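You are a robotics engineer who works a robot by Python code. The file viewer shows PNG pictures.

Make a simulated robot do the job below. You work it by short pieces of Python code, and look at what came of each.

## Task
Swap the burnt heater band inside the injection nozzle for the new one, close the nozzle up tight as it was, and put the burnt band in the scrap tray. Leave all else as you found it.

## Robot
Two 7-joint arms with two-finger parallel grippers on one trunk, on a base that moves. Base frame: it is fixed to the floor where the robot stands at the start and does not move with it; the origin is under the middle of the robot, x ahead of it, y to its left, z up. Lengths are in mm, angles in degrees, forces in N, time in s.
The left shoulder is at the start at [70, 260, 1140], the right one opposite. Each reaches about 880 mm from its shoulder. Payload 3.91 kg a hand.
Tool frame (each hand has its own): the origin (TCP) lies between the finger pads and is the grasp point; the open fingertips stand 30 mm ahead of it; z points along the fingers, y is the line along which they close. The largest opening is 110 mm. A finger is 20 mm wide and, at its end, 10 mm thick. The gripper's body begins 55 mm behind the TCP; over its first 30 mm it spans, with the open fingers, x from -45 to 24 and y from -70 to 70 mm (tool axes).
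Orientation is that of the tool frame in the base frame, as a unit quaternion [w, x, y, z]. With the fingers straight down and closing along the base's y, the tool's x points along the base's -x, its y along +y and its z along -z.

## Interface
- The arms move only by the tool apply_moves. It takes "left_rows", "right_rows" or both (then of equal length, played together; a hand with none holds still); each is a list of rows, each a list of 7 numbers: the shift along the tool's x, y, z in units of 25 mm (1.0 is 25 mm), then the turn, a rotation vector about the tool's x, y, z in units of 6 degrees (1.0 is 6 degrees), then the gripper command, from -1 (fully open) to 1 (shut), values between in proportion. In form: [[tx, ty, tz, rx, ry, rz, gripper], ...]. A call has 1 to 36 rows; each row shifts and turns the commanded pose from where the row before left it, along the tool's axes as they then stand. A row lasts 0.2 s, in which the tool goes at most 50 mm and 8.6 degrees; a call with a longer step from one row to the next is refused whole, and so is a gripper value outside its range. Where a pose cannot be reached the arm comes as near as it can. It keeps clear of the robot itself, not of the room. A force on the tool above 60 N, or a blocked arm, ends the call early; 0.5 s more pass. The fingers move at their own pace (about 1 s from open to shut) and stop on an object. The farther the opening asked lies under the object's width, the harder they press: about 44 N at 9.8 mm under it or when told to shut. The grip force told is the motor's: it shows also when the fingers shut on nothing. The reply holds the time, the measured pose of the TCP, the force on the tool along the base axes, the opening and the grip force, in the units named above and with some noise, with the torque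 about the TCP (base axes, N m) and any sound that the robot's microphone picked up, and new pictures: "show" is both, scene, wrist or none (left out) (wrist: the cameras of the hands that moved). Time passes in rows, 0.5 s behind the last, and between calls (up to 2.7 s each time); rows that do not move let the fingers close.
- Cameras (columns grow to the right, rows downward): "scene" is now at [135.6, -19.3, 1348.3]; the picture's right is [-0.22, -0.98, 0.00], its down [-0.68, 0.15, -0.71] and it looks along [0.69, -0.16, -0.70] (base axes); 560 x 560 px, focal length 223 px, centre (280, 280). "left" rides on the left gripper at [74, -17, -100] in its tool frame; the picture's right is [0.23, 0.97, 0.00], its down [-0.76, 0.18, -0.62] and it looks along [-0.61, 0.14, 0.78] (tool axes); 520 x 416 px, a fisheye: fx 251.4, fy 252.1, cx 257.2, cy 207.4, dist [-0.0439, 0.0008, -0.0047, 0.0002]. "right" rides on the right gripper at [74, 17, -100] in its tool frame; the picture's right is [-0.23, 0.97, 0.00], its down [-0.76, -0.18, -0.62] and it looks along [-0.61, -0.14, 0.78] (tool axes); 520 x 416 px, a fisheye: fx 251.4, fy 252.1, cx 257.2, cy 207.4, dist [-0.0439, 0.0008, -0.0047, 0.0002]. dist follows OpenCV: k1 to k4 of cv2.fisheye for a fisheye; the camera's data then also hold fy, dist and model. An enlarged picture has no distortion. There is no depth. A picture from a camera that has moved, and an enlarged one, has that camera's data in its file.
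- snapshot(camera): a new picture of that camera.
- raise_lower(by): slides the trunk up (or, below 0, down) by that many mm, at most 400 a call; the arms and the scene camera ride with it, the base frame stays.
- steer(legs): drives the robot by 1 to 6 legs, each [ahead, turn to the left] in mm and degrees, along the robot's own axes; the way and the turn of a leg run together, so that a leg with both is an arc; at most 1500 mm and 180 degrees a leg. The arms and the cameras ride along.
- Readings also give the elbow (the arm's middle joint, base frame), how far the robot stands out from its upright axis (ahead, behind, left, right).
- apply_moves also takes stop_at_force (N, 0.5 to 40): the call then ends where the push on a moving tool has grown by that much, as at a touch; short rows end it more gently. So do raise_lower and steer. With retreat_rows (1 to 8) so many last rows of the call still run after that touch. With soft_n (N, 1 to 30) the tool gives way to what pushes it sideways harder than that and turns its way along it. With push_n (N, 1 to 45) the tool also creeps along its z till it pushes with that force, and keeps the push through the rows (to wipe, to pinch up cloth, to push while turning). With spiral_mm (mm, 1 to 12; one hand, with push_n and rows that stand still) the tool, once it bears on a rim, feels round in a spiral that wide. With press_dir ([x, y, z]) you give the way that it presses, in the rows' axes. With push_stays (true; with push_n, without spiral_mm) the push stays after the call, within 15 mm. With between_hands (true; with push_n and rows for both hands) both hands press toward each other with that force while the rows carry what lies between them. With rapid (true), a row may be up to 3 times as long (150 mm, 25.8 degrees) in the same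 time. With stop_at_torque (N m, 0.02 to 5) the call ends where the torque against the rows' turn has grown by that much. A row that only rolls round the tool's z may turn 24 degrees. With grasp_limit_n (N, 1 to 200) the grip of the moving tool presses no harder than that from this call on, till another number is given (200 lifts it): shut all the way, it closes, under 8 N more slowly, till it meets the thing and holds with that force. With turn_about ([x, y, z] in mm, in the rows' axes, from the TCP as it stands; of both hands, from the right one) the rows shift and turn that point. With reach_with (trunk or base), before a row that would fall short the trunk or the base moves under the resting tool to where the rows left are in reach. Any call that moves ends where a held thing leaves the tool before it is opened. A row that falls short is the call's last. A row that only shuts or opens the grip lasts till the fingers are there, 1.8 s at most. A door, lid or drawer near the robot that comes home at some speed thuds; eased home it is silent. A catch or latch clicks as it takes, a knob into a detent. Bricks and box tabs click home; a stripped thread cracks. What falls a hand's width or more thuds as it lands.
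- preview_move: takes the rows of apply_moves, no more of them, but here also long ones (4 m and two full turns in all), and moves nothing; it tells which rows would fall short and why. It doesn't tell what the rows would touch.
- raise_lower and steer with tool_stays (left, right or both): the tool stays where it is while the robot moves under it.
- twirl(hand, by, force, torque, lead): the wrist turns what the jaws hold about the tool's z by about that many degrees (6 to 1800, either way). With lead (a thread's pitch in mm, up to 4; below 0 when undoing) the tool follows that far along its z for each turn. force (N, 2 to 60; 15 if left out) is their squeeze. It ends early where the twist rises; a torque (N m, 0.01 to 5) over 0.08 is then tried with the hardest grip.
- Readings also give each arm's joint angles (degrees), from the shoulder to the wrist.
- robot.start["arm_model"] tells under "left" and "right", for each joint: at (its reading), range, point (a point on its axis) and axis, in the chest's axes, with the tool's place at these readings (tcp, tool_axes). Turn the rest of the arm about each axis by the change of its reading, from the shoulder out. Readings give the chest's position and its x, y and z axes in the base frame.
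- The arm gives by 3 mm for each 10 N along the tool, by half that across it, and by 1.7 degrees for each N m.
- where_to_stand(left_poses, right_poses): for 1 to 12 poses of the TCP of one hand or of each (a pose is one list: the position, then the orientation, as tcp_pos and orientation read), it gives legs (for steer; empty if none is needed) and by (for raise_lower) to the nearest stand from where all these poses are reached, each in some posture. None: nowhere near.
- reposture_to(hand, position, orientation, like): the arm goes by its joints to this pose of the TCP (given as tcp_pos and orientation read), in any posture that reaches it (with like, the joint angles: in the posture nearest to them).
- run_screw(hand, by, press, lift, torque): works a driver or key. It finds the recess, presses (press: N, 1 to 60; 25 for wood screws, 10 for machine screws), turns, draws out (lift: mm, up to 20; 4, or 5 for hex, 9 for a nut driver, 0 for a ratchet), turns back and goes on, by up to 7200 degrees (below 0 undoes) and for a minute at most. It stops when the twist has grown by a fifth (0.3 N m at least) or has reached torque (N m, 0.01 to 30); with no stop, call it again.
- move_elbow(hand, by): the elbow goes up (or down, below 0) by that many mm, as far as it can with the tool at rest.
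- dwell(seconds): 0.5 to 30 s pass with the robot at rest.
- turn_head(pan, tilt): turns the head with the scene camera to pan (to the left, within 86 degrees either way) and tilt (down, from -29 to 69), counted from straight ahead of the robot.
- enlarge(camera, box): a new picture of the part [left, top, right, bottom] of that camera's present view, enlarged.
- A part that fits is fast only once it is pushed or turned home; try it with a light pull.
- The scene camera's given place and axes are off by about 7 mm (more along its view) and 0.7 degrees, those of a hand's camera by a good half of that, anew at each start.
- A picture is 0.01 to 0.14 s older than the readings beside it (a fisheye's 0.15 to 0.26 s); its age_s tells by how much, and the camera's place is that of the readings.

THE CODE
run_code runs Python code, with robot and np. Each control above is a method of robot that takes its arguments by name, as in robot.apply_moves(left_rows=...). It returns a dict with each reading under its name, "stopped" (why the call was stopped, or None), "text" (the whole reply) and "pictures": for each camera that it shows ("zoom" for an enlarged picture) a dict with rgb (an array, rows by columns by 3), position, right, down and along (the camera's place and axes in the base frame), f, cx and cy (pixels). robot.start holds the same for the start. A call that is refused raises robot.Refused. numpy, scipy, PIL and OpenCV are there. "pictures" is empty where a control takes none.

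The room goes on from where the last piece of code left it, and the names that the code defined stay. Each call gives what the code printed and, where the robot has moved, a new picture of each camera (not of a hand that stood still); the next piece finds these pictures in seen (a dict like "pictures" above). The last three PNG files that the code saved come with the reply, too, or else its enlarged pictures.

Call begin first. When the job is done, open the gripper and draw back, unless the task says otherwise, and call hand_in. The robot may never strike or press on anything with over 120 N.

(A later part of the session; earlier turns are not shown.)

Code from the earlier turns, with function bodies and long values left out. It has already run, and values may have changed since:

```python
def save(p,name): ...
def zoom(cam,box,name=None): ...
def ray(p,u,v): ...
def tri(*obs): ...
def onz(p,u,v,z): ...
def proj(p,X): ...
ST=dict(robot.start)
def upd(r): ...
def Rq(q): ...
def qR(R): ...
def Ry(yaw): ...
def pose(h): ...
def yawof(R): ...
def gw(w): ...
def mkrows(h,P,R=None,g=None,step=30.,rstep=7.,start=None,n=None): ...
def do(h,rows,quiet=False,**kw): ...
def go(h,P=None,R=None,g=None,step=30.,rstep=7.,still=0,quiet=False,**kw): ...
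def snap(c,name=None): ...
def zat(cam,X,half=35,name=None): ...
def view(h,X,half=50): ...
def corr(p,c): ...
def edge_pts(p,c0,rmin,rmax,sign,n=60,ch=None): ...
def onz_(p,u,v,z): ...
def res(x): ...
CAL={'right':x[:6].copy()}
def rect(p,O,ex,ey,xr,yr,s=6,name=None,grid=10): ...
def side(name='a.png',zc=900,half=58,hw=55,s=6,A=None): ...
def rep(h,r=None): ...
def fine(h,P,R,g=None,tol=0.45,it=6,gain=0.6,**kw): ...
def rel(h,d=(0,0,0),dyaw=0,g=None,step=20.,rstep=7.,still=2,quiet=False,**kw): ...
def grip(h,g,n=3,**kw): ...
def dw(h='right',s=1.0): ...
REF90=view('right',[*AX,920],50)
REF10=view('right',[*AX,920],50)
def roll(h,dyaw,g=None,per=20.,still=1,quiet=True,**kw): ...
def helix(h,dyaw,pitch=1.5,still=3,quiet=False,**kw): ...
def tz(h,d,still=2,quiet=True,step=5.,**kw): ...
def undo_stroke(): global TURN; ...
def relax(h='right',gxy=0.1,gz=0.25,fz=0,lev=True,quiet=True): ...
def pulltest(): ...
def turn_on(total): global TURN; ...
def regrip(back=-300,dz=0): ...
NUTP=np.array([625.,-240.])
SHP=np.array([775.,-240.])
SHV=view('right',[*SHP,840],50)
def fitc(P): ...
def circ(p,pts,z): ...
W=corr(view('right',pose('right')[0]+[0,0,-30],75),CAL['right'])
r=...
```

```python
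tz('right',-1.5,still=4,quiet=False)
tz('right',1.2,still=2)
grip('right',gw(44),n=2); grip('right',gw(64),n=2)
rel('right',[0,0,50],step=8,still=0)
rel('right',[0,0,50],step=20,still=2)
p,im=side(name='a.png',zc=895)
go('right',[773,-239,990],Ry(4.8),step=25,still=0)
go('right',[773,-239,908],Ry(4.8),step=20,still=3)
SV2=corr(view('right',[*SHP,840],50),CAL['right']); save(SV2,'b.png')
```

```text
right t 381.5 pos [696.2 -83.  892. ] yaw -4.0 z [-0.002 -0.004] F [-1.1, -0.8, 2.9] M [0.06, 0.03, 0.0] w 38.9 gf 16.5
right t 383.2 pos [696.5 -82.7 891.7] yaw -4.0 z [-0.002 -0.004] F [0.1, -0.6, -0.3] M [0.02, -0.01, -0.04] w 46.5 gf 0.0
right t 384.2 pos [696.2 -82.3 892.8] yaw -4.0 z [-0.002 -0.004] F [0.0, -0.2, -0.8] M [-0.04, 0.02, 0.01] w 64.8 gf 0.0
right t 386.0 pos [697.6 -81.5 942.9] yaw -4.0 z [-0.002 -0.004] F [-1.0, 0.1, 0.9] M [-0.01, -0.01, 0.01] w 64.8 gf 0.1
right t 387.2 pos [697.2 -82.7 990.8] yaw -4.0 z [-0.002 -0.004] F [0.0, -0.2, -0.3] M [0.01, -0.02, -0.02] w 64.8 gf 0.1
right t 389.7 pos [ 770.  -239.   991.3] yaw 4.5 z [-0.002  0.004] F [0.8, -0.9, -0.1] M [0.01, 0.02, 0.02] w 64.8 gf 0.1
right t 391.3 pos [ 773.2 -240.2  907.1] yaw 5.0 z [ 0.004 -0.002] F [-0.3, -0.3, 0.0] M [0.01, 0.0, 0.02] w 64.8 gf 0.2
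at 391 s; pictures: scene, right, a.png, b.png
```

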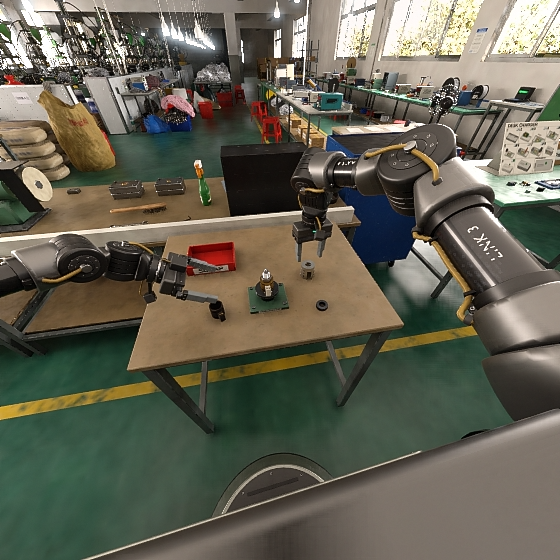

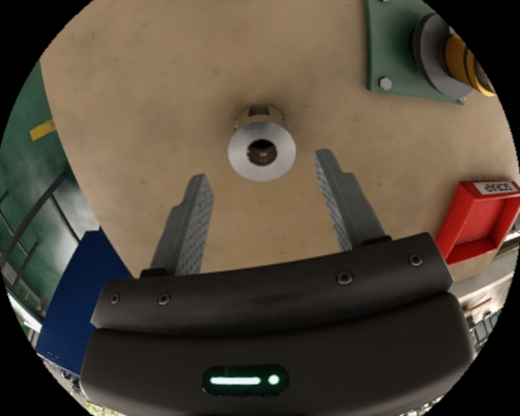

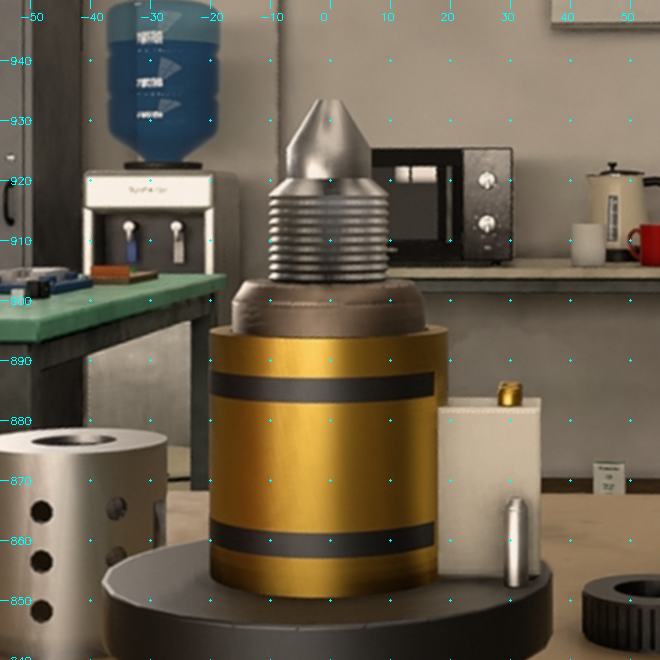

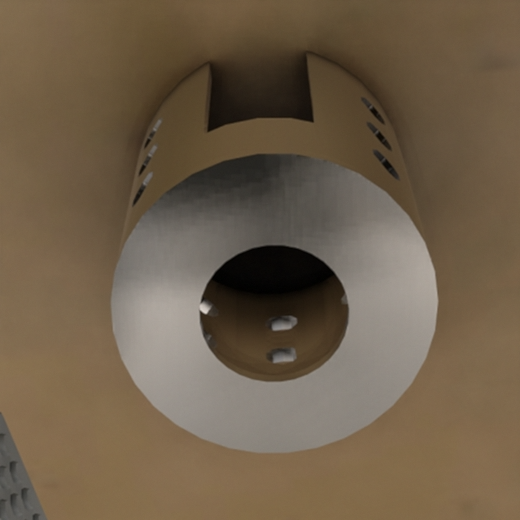

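```python
def toolxy(p,X):
    P,R=p['tcp']; return R.inv().apply(np.array([X[0],X[1],P[2]])-P)[:2]
s1=corr(SHV,CAL['right'])
c1=circ(s1,edge_pts(s1,(276,303),140,175,-1,ch=lambda im:im[...,2])[[0,2,4,6,8,10,12,14,16,18,20,22,24,26,28,30]],854.5)
c2=circ(SV2,edge_pts(SV2,(274,305),140,175,-1,ch=lambda im:im[...,2])[[0,2,4,6,8,10,12,14,16,18,20,22,24,26,28,30]],854.5)
print(c1,s1['tcp'][0],c2,SV2['tcp'][0]); d=(c2[:2]-SV2['tcp'][0][:2]); print(c1[:2]-s1['tcp'][0][:2],d)
d=np.clip(d,-2,2)
rel('right',[d[0],d[1],0],still=1)
r=rel('right',[0,0,-60],step=5,still=3,stop_at_force=5)
grip('right',1,n=3,grasp_limit_n=20); dw()
SHG2=view('right',pose('right')[0]+[0,0,-2],70); save(SHG2,'a.png')
rel('right',[0,0,30],step=8,still=2)
```

```text
[ 772.78321051 -239.8811541    23.12034904] [ 772.1 -238.3  908.3] [ 772.420489   -239.69061718   23.05707058] [ 773.2 -240.2  907.1]
[ 0.68321051 -1.5811541 ] [-0.779511    0.50938282]
right t 391.8 pos [ 773.6 -238.9  906.6] yaw 5.0 z [ 0.004 -0.002] F [-0.2, -0.2, -0.8] M [0.02, 0.01, 0.03] w 64.8 gf 0.0
right t 395.0 pos [ 775.  -239.3  847.9] yaw 5.0 z [ 0.004 -0.002] F [-0.1, -0.3, -0.4] M [0.01, 0.04, 0.03] w 64.8 gf 0.2
right t 397.0 pos [ 774.4 -239.2  847.7] yaw 5.0 z [ 0.002 -0.002] F [-0.2, -1.4, 0.2] M [0.02, -0.02, -0.02] w 46.1 gf 17.8
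right t 398.0 pos [ 774.4 -239.2  847.7] yaw 5.0 z [ 0.002 -0.002] F [0.0, -0.9, 1.1] M [-0.02, -0.02, -0.02] w 46.1 gf 17.5
right t 399.3 pos [ 773.7 -239.4  877.1] yaw 5.0 z [ 0.002 -0.002] F [-0.7, 0.6, -1.1] M [-0.02, -0.02, 0.03] w 46.1 gf 17.6
at 399 s; pictures: scene, right, a.png
```

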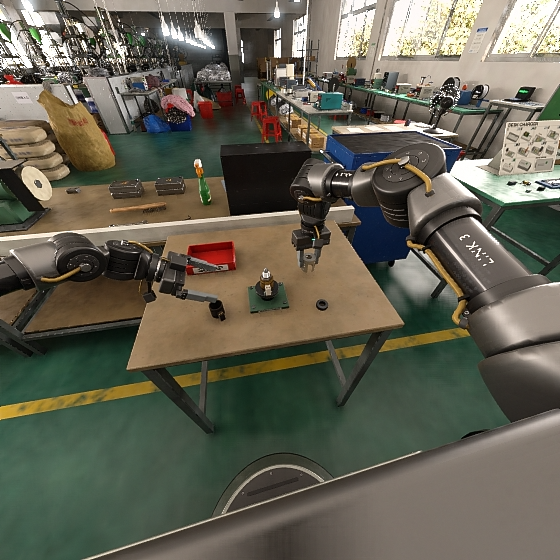

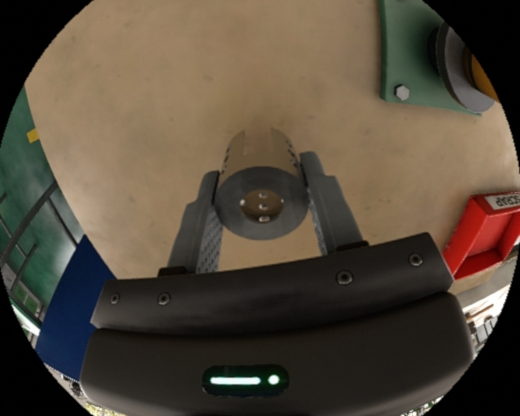

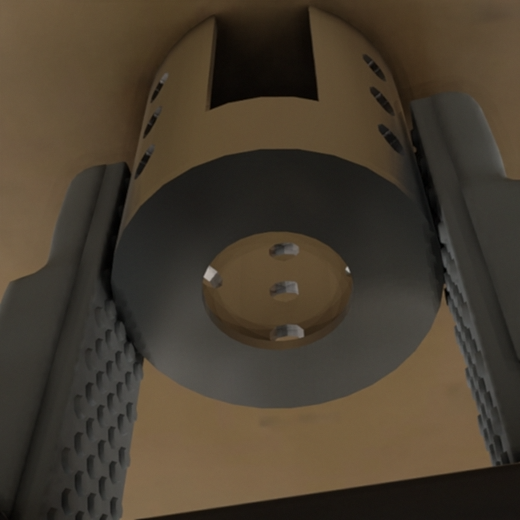

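```python
rel('right',[0,0,128],step=20,still=0)
go('right',[697,-82.6,1003],Ry(4.6),step=20,still=3)
r=go('right',[697,-82.6,975],Ry(4.6),step=6,still=3,stop_at_force=4)
r=rel('right',[0,0,-32],step=3,still=3,stop_at_force=4)
p,im=side(name='a.png',zc=905)
SZ=zoom('scene',[246,258,286,298],'b.png')
W=corr(view('right',pose('right')[0]+[0,0,-30],75),CAL['right']); save(W,'c.png')
```

```text
right t 401.2 pos [ 773.  -238.6 1004.3] yaw 5.2 z [ 0.002 -0.002] F [0.0, 0.2, -1.4] M [-0.02, -0.01, 0.02] w 46.1 gf 17.6
right t 403.7 pos [ 699.3  -84.3 1002.9] yaw 4.8 z [0.002 0.   ] F [0.7, -0.6, -1.2] M [-0.03, 0.01, -0.02] w 46.1 gf 17.8
right t 405.6 pos [696.  -81.4 976.5] yaw 4.2 z [ 0.    -0.002] F [-0.2, -0.2, -1.8] M [0.0, -0.02, -0.02] w 46.1 gf 17.7
right t 408.6 pos [697.6 -82.1 943.9] yaw 4.2 z [ 0.    -0.002] F [-0.1, -0.3, -1.8] M [0.01, -0.03, 0.01] w 46.1 gf 17.4
at 409 s; pictures: scene, right, a.png, b.png, c.png
```

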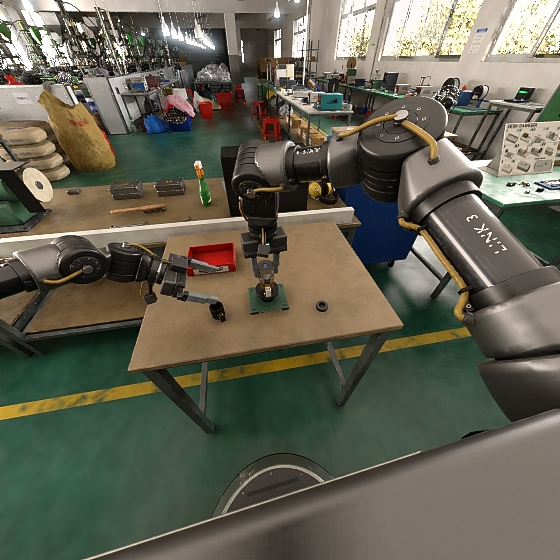

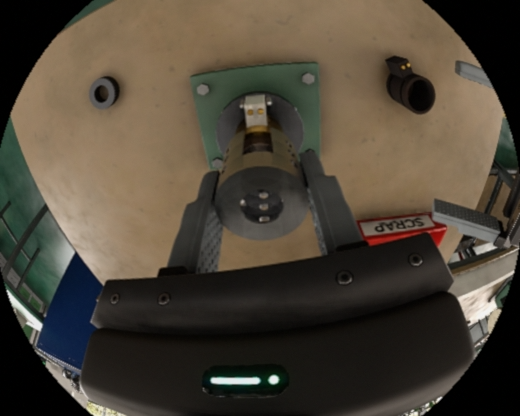

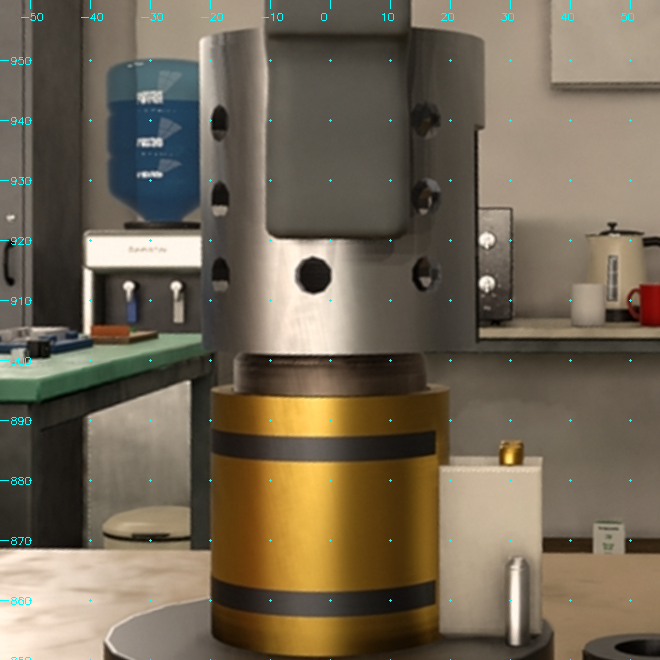

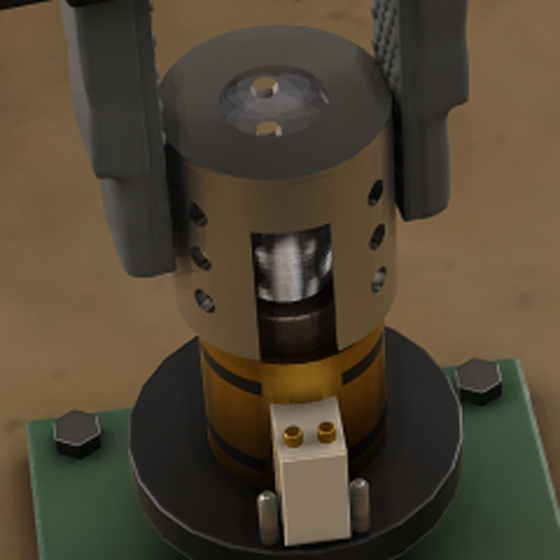

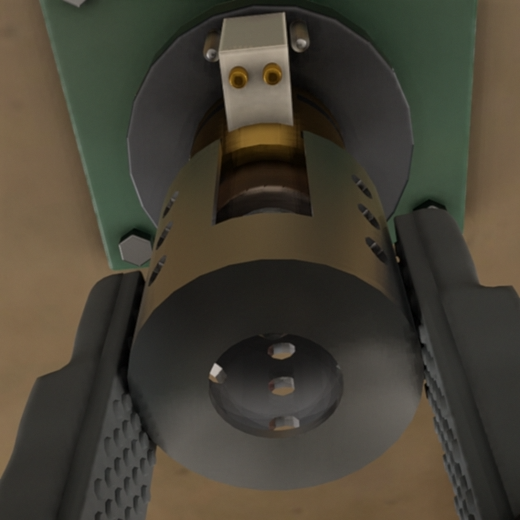

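```python
rel('right',[2.0,-1.2,0],still=2)
r=rel('right',[0,0,-3],step=1,still=3,stop_at_force=4)
p,im=side(name='a.png',zc=905)
SZ=zoom('scene',[246,258,286,298],'b.png')
```

```text
right t 409.8 pos [698.6 -82.6 945.3] yaw 4.2 z [ 0.    -0.002] F [0.3, 0.5, -1.7] M [0.02, 0.01, -0.03] w 46.1 gf 17.7
right t 411.2 pos [698.5 -83.1 942.1] yaw 4.2 z [ 0.    -0.002] F [1.0, 0.1, -2.2] M [0.0, 0.02, 0.01] w 46.1 gf 17.4
at 412 s; pictures: scene, right, a.png, b.png
```

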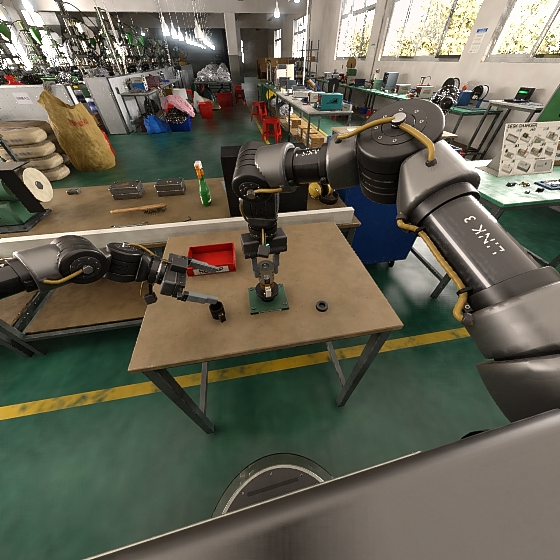

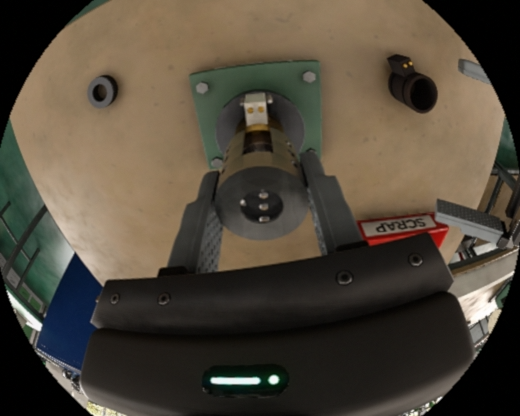

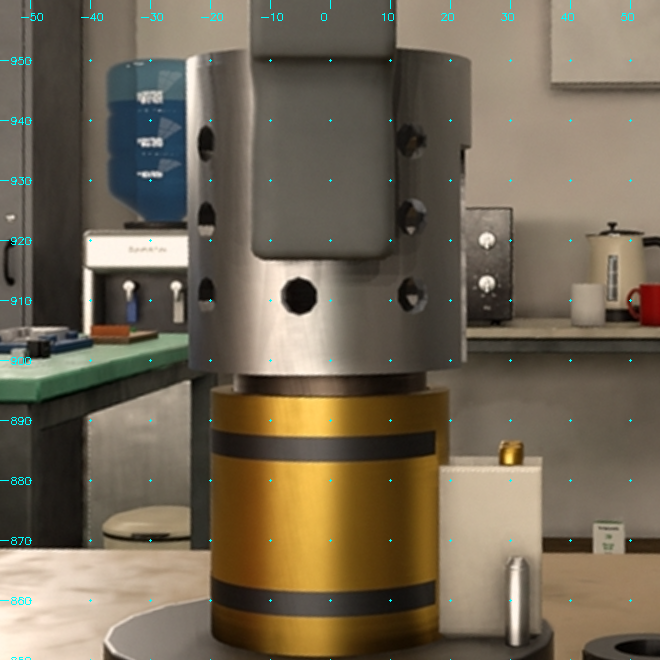

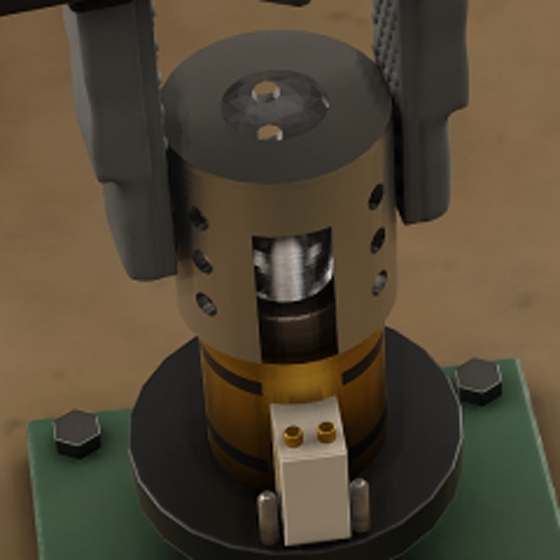

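```python
rel('right',[0,-0.8,0],still=2)
for d in (8,10,12):
    r=rel('right',[0,0,-d],step=1.2,still=3,stop_at_force=5)
    if r['stopped']: break
    if np.hypot(*ST['right_force'][:2])>2: relax(gz=0,gxy=0.12,lev=False)
p,im=side(name='a.png',zc=895)
SZ=zoom('scene',[246,264,286,304],'b.png')
W=corr(view('right',pose('right')[0]+[0,0,-10],75),CAL['right']); save(W,'c.png')
```

```text
right t 412.4 pos [698.3 -82.9 940.4] yaw 4.2 z [ 0.    -0.002] F [-0.1, 0.1, -1.4] M [0.04, 0.02, 0.01] w 46.1 gf 18.1
right t 414.6 pos [697.3 -82.6 933.2] yaw 4.2 z [ 0.    -0.002] F [0.1, 0.0, -1.6] M [0.02, -0.01, 0.02] w 46.1 gf 17.8
right t 417.2 pos [700.  -82.4 923.3] yaw 4.2 z [ 0.    -0.002] F [0.4, 0.2, -1.2] M [0.0, -0.04, 0.0] w 46.1 gf 17.6
right t 420.0 pos [698.2 -83.3 910.9] yaw 4.2 z [ 0.    -0.002] F [-0.2, -0.1, -1.7] M [-0.02, 0.01, -0.01] w 46.1 gf 17.3
at 421 s; pictures: scene, right, a.png, b.png, c.png
```

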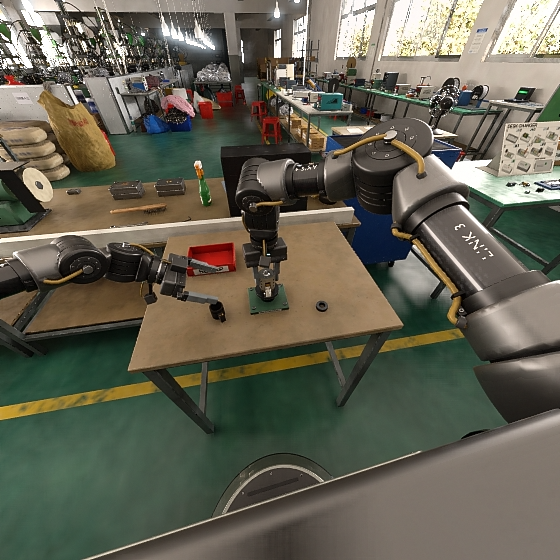

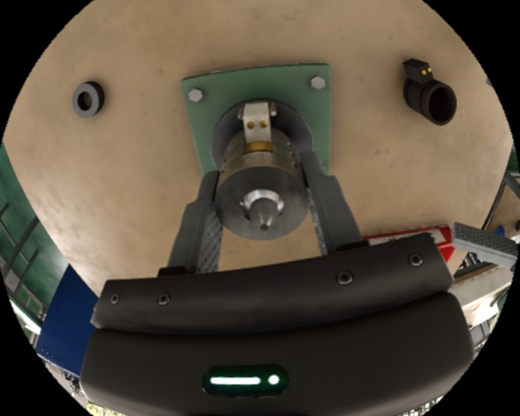

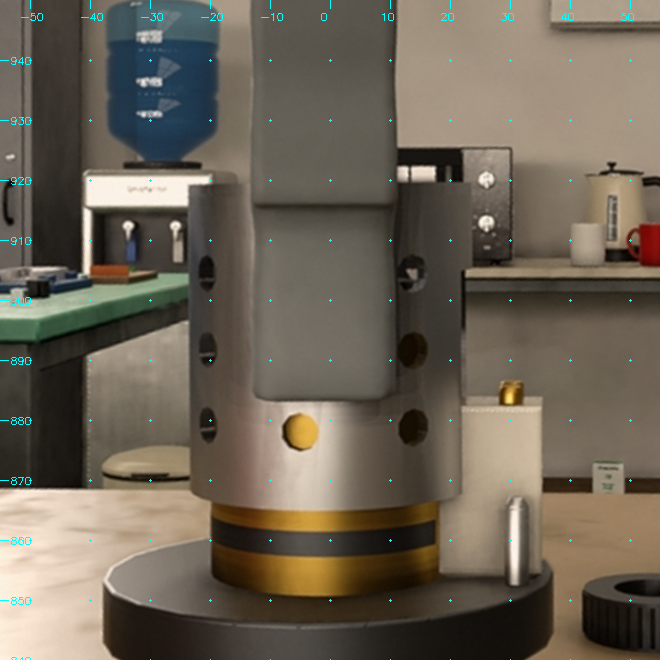

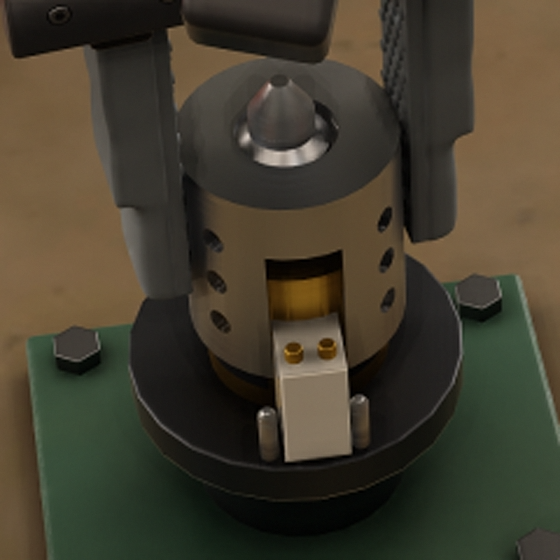

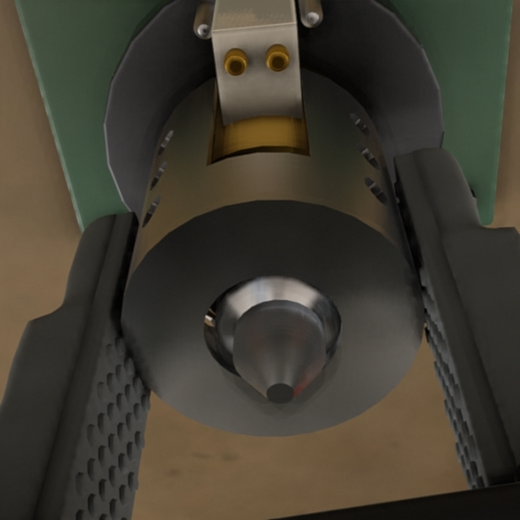

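```python
rel('right',[0,0.5,0],still=2)
r=rel('right',[0,0,-19],step=1.0,still=3,stop_at_force=6)
dw()
p,im=side(name='a.png',zc=895)
SZ=zoom('scene',[246,264,286,304],'b.png')
```

```text
right t 421.2 pos [698.2 -83.3 911. ] yaw 4.2 z [ 0.    -0.002] F [0.0, 0.3, -1.7] M [0.0, 0.02, 0.0] w 46.1 gf 17.8
right t 425.3 pos [697.9 -82.4 897.2] yaw 4.1 z [0.004 0.   ] F [-0.4, -1.0, 1.5] M [0.04, 0.03, 0.0] w 46.1 gf 17.8
   >> stopped in row 18 (right hand): the force on the tool changed by as much as was asked; the commanded pose now lies on the row's line, as far along as the tool got
right t 426.3 pos [697.9 -82.4 897.2] yaw 4.1 z [0.004 0.   ] F [-0.4, -0.3, 0.4] M [0.05, 0.0, 0.02] w 46.1 gf 17.9
at 427 s; pictures: scene, right, a.png, b.png
```

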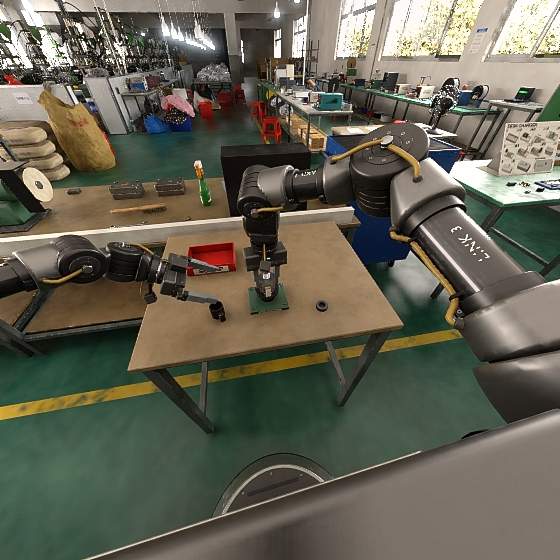

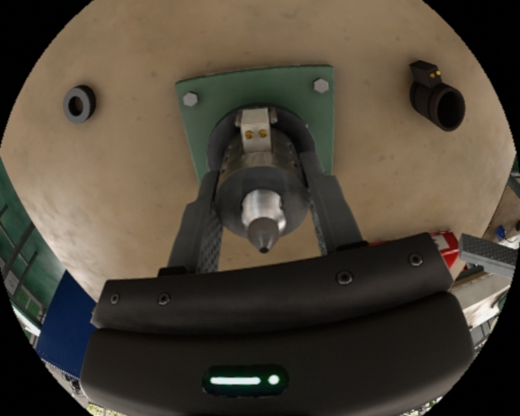

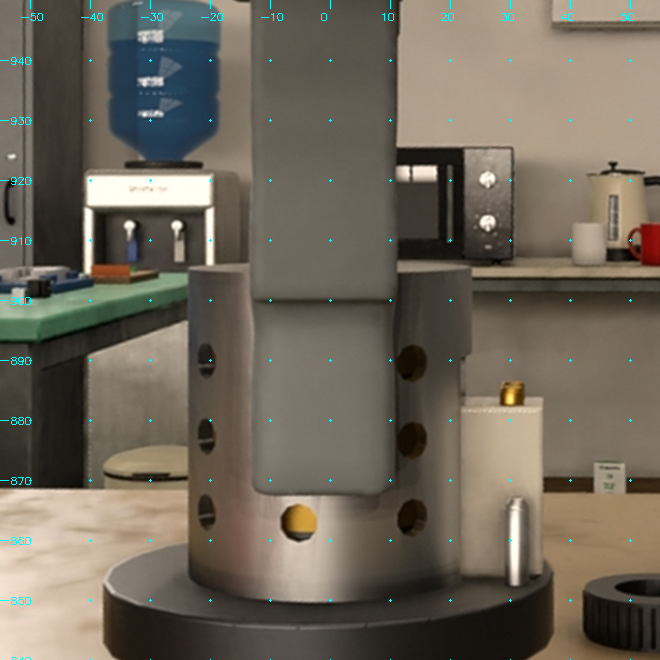

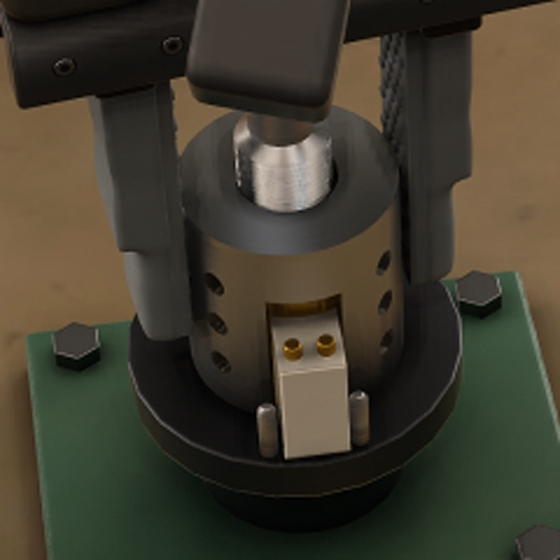

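```python
grip('right',gw(50),n=2); grip('right',gw(62),n=2)
rel('right',[0,0,45],step=8,still=0)
rel('right',[0,0,45],step=20,still=2)
p,im=side(name='a.png',zc=895)
go('right',[625.5,-240,985],Ry(90),g=gw(54),step=25,still=0)
go('right',[625.5,-240,870],Ry(90),step=20,still=3)
NV2=corr(view('right',[*NUTP,812],45),CAL['right']); save(NV2,'b.png')
```

```text
right t 427.3 pos [698.2 -82.2 897. ] yaw 4.1 z [0.004 0.   ] F [-0.6, -0.2, 0.2] M [-0.02, 0.0, 0.02] w 50.5 gf 0.1
right t 428.3 pos [698.3 -82.1 896.7] yaw 4.1 z [0.002 0.   ] F [0.0, 1.2, 0.6] M [0.01, 0.03, -0.05] w 62.5 gf 0.1
right t 429.9 pos [698.3 -82.1 943.7] yaw 4.1 z [0.004 0.   ] F [0.4, 0.0, -0.1] M [0.06, -0.01, 0.01] w 62.5 gf 0.1
right t 431.1 pos [699.6 -81.2 987.3] yaw 4.2 z [0.002 0.002] F [0.4, -0.1, -0.2] M [-0.02, -0.01, -0.01] w 62.5 gf 0.0
right t 434.7 pos [ 625.1 -241.   985.3] yaw 90.3 z [-0.001  0.001] F [0.1, 0.2, 0.3] M [-0.05, -0.01, -0.01] w 54.5 gf 0.1
right t 436.5 pos [ 625.  -240.7  869.1] yaw 89.8 z [-0.001  0.001] F [-0.2, -0.3, -0.1] M [0.01, -0.03, -0.01] w 54.5 gf 0.1
at 437 s; pictures: scene, right, a.png, b.png
```

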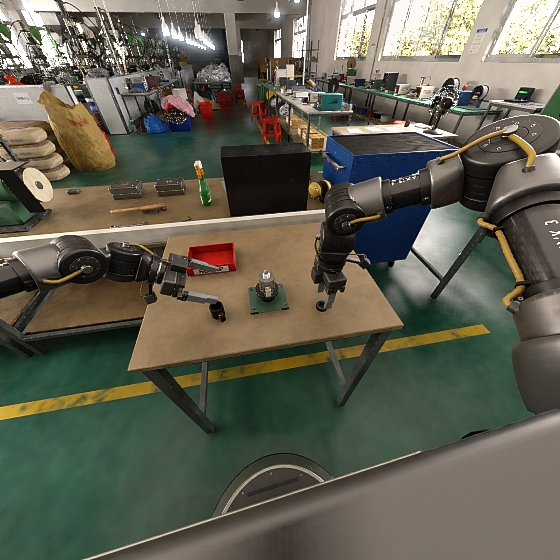

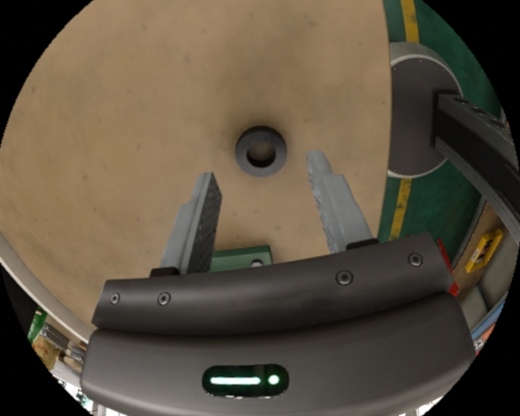

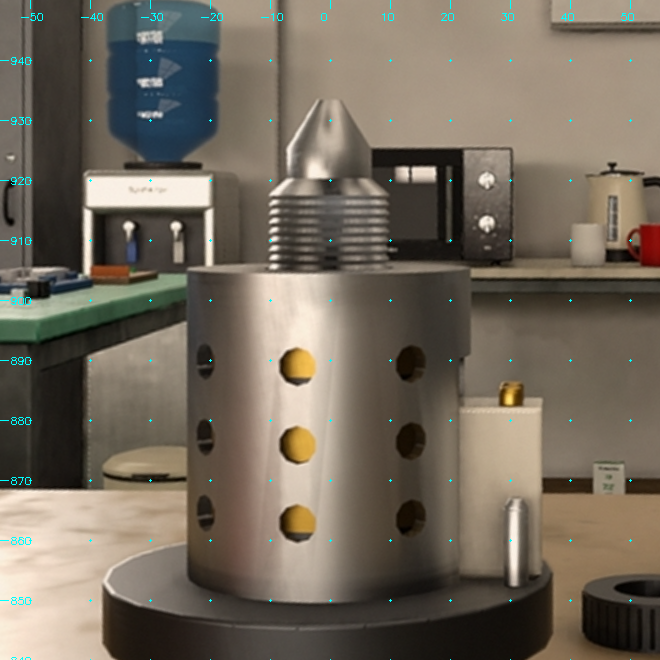

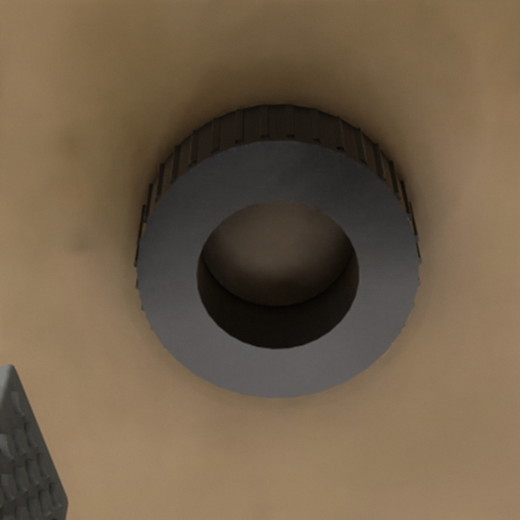

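```python
c=circ(NV2,[(197,275),(359,275),(278,349),(278,201),(221,326),(336,326),(221,223),(336,223)],816.5); d=c[:2]-NV2['tcp'][0][:2]; print(c,d)
d=np.clip(d,-2.5,2.5)
rel('right',[d[0],d[1],-28],step=6,still=2)
r=tz('right',-16,step=1.0,stop_at_force=3,quiet=False)
tz('right',0.8)
grip('right',1,n=3,grasp_limit_n=20); dw()
def tv(name=None,half=50):
    p=zoom('right',[262-half,185-half,262+half,185+half],name); p['tcp']=pose('right'); return p
tv('a.png')
tz('right',8,step=2,quiet=False); dw(s=3); tv('b.png');
```

```text
[ 624.02645286 -243.16568071   10.02288332] [-0.97354714 -2.46568071]
right t 438.0 pos [ 624.1 -243.4  840.6] yaw 89.8 z [-0.001  0.001] F [1.3, 0.8, 0.1] M [-0.01, 0.0, 0.02] w 54.5 gf 0.0
right t 441.6 pos [ 625.3 -243.5  831. ] yaw 89.8 z [-0.001  0.001] F [-0.9, -0.3, 0.1] M [0.02, 0.02, 0.0] w 54.5 gf 0.1
   >> stopped in row 15 (right hand): the force on the tool changed by as much as was asked; the commanded pose now lies on the row's line, as far along as the tool got
right t 444.3 pos [ 623.7 -245.1  830.7] yaw 89.8 z [-0.004  0.001] F [-0.1, 0.3, 0.7] M [-0.04, 0.0, 0.02] w 35.3 gf 16.9
right t 445.3 pos [ 623.7 -245.1  830.7] yaw 89.8 z [-0.004  0.001] F [-0.1, -0.9, 0.6] M [-0.01, -0.02, 0.02] w 35.3 gf 17.1
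right t 446.6 pos [ 623.9 -244.7  837.6] yaw 89.8 z [-0.004  0.001] F [0.8, -0.2, -0.7] M [-0.02, -0.01, 0.04] w 35.3 gf 17.2
right t 449.6 pos [ 623.9 -244.7  837.5] yaw 89.8 z [-0.004  0.001] F [0.1, 0.3, -1.4] M [0.0, 0.01, -0.02] w 35.3 gf 17.1
at 450 s; pictures: scene, right, a.png, b.png
```

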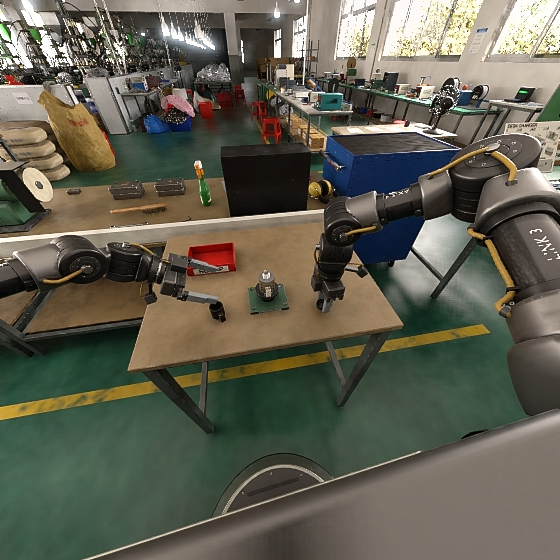

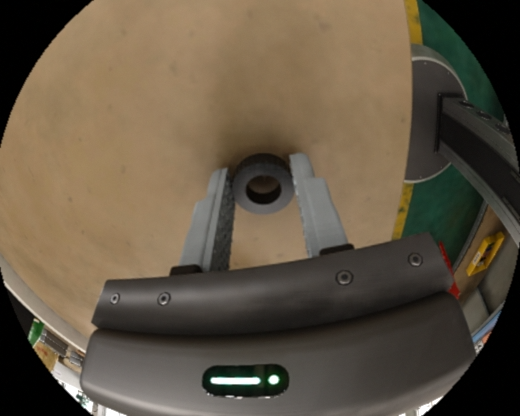

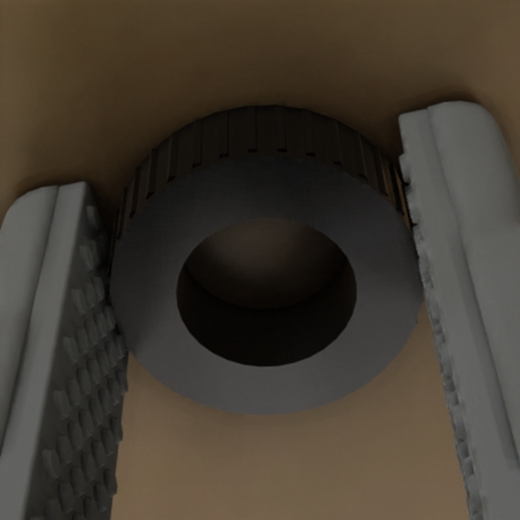

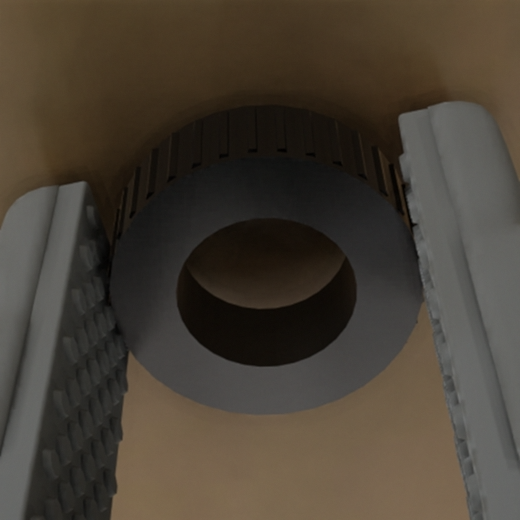

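```python
def intool(p,pts,h):
    # circle centre in tool frame, on the plane h mm above the fingertips (picture scale)
    q=corr(p,CAL['right']); P,R=p['tcp']; out=[]
    for u,v in pts:
        o,d=ray(q,u,v); o=R.inv().apply(o-P); d=R.inv().apply(d); out.append(o+d*((24.5-h)-o[2])/d[2])
    return fitc(np.array(out)).round(2)
print('ref90',intool(REF90,[(130,258),(442,250),(286,385),(286,122),(176,350),(396,347)],9.7))
print('ref10',intool(REF10,[(125,250),(438,245),(281,380),(281,114),(171,344),(392,341)],10.3))
T=tv('a.png')
print('now',intool(T,[(111,288),(423,282),(267,414),(267,158),(157,378),(377,376)],11.2),intool(T,[(177,291),(357,291),(267,366),(267,218)],11.2))
```

```text
ref90 [ 0.86  2.35 17.17]
ref10 [ 1.83  0.15 17.27]
now [-4.05 -0.17 17.4 ] [-3.96 -0.15 10.07]
at 450 s; pictures: a.png
```

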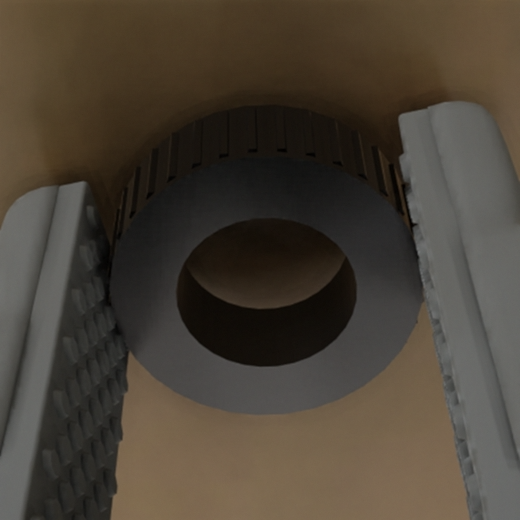

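```python
p0=robot.start['pictures']['right']; R0=Rq(robot.start['right_orientation'])
CT={k:R0.inv().apply(p0[k]) for k in('right','down','along')}; print(CT, R0.inv().apply(p0['position']-np.array(robot.start['right_tcp_pos'])))
def toolcam(p):
    q=dict(p); q.update(CT); q['position']=np.array([74.,17,-100]); return q
def intool(p,pts,h):
    q=toolcam(p); return fitc(np.array([onz_(q,u,v,24.5-h) for u,v in pts])).round(2)
print('ref90',intool(REF90,[(130,258),(442,250),(286,385),(286,122),(176,350),(396,347)],9.7))
print('ref10',intool(REF10,[(125,250),(438,245),(281,380),(281,114),(171,344),(392,341)],10.3))
print('now',intool(T,[(111,288),(423,282),(267,414),(267,158),(157,378),(377,376)],11.2),intool(T,[(177,291),(357,291),(267,366),(267,218)],11.2))
for p in (REF90,REF10,T,NV2): print(p['f'],p['cx'],p['cy'],p['tcp'][1].inv().apply(p['position']-p['tcp'][0]).round(1))
```

```text
{'right': array([-2.290e-01,  9.735e-01, -2.000e-04]), 'down': array([-0.7622, -0.1794, -0.6219]), 'along': array([-0.6054, -0.1423,  0.7831])} [ 76.9  16.6 -99.4]
ref90 [ 0.15  2.46 17.11]
ref10 [ 0.65  2.61 17.1 ]
now [-3.15  2.59 17.11] [-3.06  2.59  9.9 ]
1245.7 260.8 378.1 [  73.6   18.  -100.3]
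1247.4 255.7 372.8 [  74.7   15.8 -100.5]
1245.7 234.3 378.1 [  73.    15.9 -101.7]
1346.4 255.1 559.6 [ 77.7  16.5 -99.8]
at 450 s; pictures: none, as the robot has not moved
```

```python
r=tz('right',-11,step=1.0,stop_at_force=3,quiet=False)
grip('right',gw(46),n=2)
tz('right',3)
rel('right',[0,3.6,0],still=2)
r=tz('right',-7,step=1.0,stop_at_force=3,quiet=False)
tz('right',0.8)
grip('right',1,n=3,grasp_limit_n=20)
tz('right',8,step=2,quiet=False); dw(s=1); T=tv('a.png')
```

```text
right t 452.2 pos [ 624.  -244.3  829.6] yaw 89.8 z [-0.004  0.001] F [-0.4, 0.6, 0.3] M [0.01, -0.01, 0.03] w 35.3 gf 17.0
   >> stopped in row 11 (right hand): the force on the tool changed by as much as was asked; the commanded pose now lies on the row's line, as far along as the tool got
right t 453.0 pos [ 624.2 -244.3  829.4] yaw 89.8 z [-0.004  0.001] F [-0.1, 1.0, -0.1] M [0.04, 0.0, 0.02] w 46.0 gf 0.1
right t 454.4 pos [ 623.5 -241.   832.4] yaw 89.8 z [-0.004  0.001] F [-0.1, -0.5, 0.0] M [-0.01, 0.0, -0.01] w 46.0 gf 0.0
right t 456.3 pos [ 622.7 -239.8  828.6] yaw 89.8 z [-0.004  0.001] F [-0.2, 0.0, 0.7] M [-0.01, 0.0, 0.0] w 46.0 gf 0.0
   >> stopped in row 7 (right hand): the force on the tool changed by as much as was asked; the commanded pose now lies on the row's line, as far along as the tool got
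right t 458.6 pos [ 623.2 -239.7  828.5] yaw 89.8 z [-0.001  0.001] F [-1.1, -0.1, 0.6] M [-0.02, -0.04, 0.03] w 35.2 gf 17.4
right t 459.9 pos [ 623.8 -239.9  837.8] yaw 89.8 z [-0.004  0.001] F [0.5, 0.1, -0.9] M [-0.01, 0.02, 0.01] w 35.2 gf 16.9
right t 460.9 pos [ 623.8 -239.9  837.9] yaw 89.8 z [-0.001  0.001] F [-0.2, 0.1, 0.0] M [-0.02, -0.04, 0.01] w 35.2 gf 16.8
at 461 s; pictures: scene, right, a.png
```

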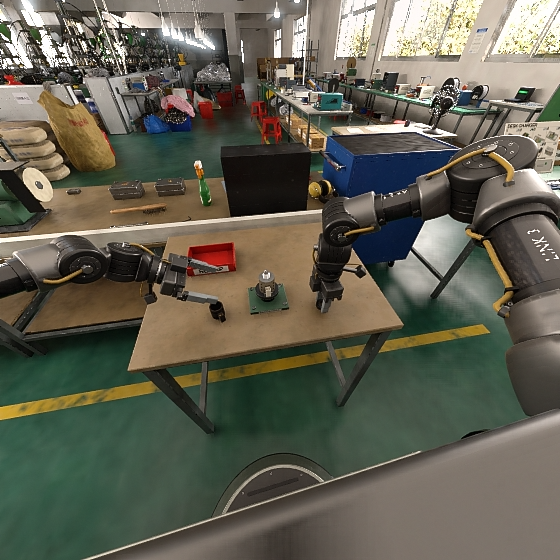

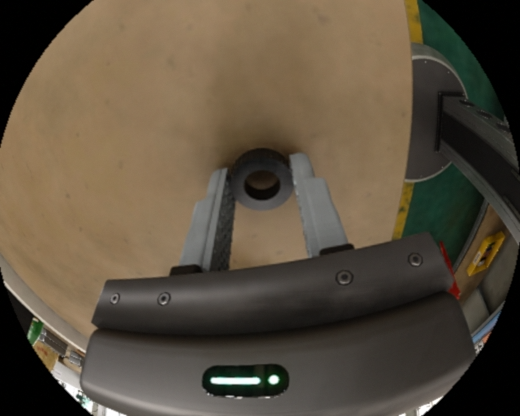

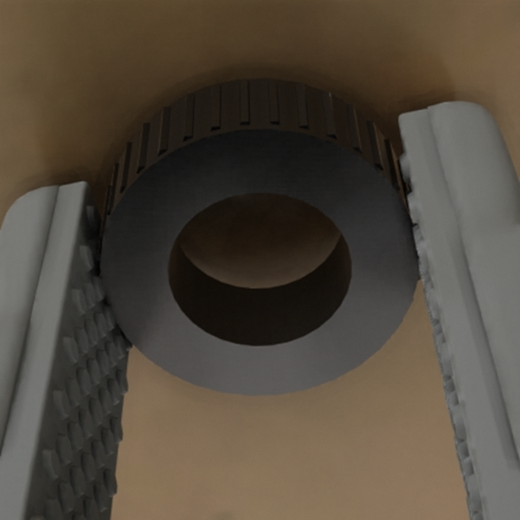

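```python
print('now',intool(T,[(169,268),(351,268),(260,345),(260,193)],11.4))
rel('right',[0,0,145],step=15,still=0)
go('right',[697.6,-82.4,980],Ry(90),step=15,still=3)
go('right',[697.6,-82.4,962],Ry(90),step=5,still=3)
p,im=side(name='a.png',zc=925)
SZ=zoom('scene',[246,255,286,295],'b.png'); T=tv('c.png')
```

```text
now [0.19 2.51 9.87]
right t 463.3 pos [ 624.7 -239.2  984.9] yaw 89.8 z [-0.001  0.001] F [-0.7, 0.1, -1.0] M [0.01, 0.0, 0.0] w 35.2 gf 16.7
right t 466.4 pos [697.4 -80.  977.7] yaw 89.8 z [ 0.004 -0.004] F [0.2, -0.1, -0.9] M [0.01, 0.01, 0.0] w 35.2 gf 16.9
right t 467.9 pos [698.3 -84.8 961.1] yaw 90.2 z [-0.006 -0.003] F [-0.6, -0.5, -0.7] M [0.01, 0.0, 0.0] w 35.2 gf 16.9
at 468 s; pictures: scene, right, a.png, b.png, c.png
```

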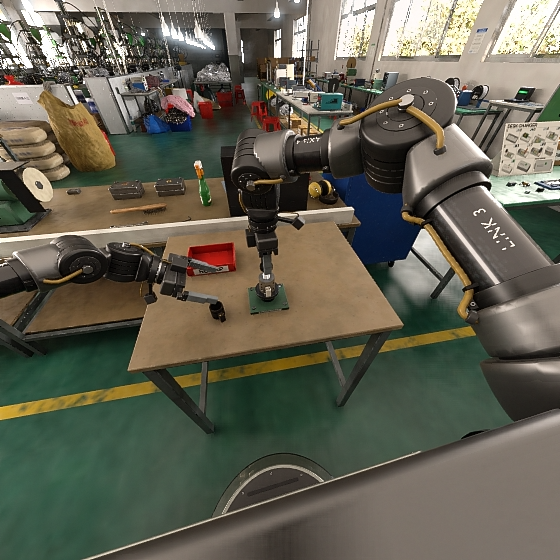

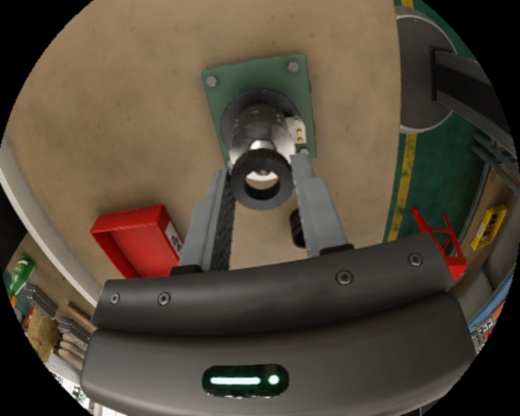

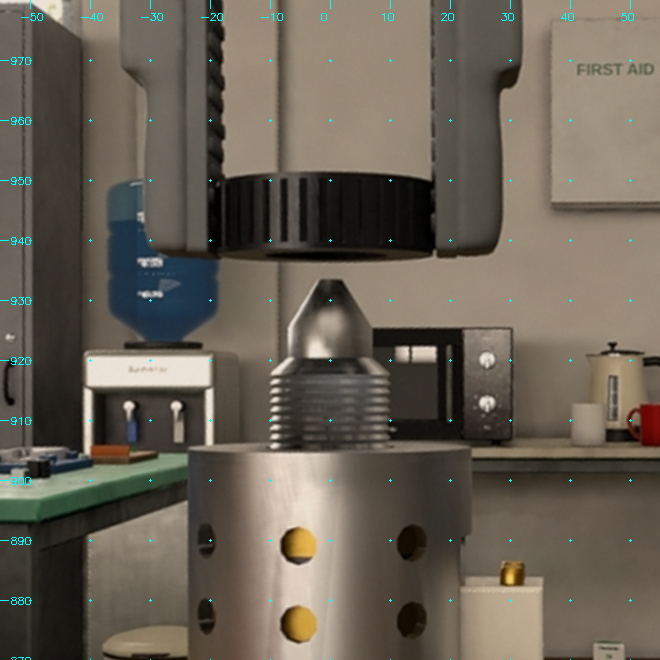

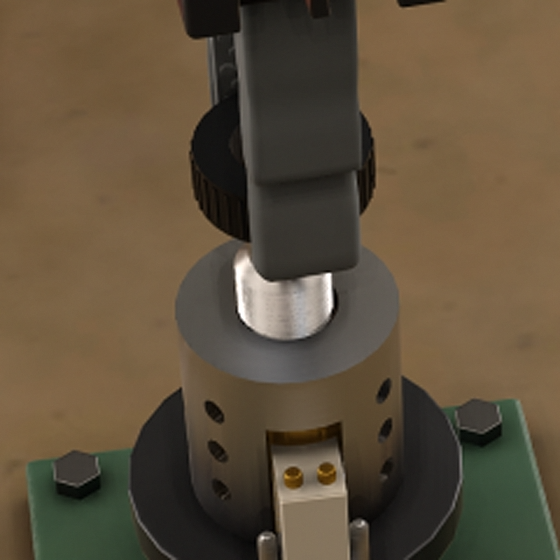

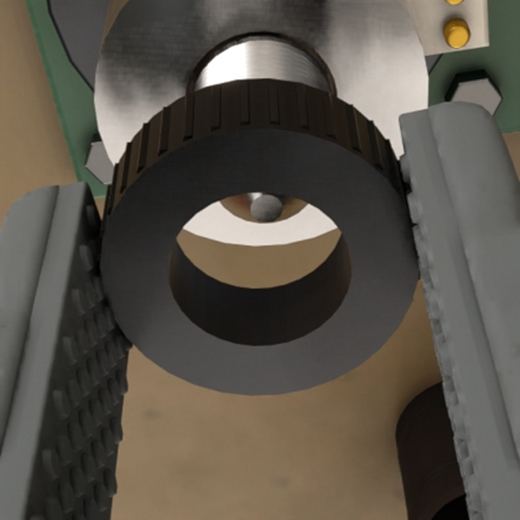

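```python
print(onz_(toolcam(T),265,208,24.5+4.2).round(2))
rel('right',[-0.6,1.0,0],still=2)
r=rel('right',[0,0,-16],step=2,still=3,stop_at_force=4)
p,im=side(name='a.png',zc=920)
SZ=zoom('scene',[246,255,286,295],'b.png'); T=tv('c.png')
```

```text
[-1.17  3.09 28.7 ]
right t 469.2 pos [696.7 -83.9 961. ] yaw 90.2 z [-0.006 -0.003] F [-0.3, 0.0, -0.5] M [-0.02, -0.02, -0.03] w 35.2 gf 16.8
right t 471.6 pos [697.3 -83.4 946.6] yaw 90.2 z [-0.006 -0.003] F [0.1, 0.4, 0.4] M [0.02, -0.01, 0.04] w 35.2 gf 17.1
at 472 s; pictures: scene, right, a.png, b.png, c.png
```

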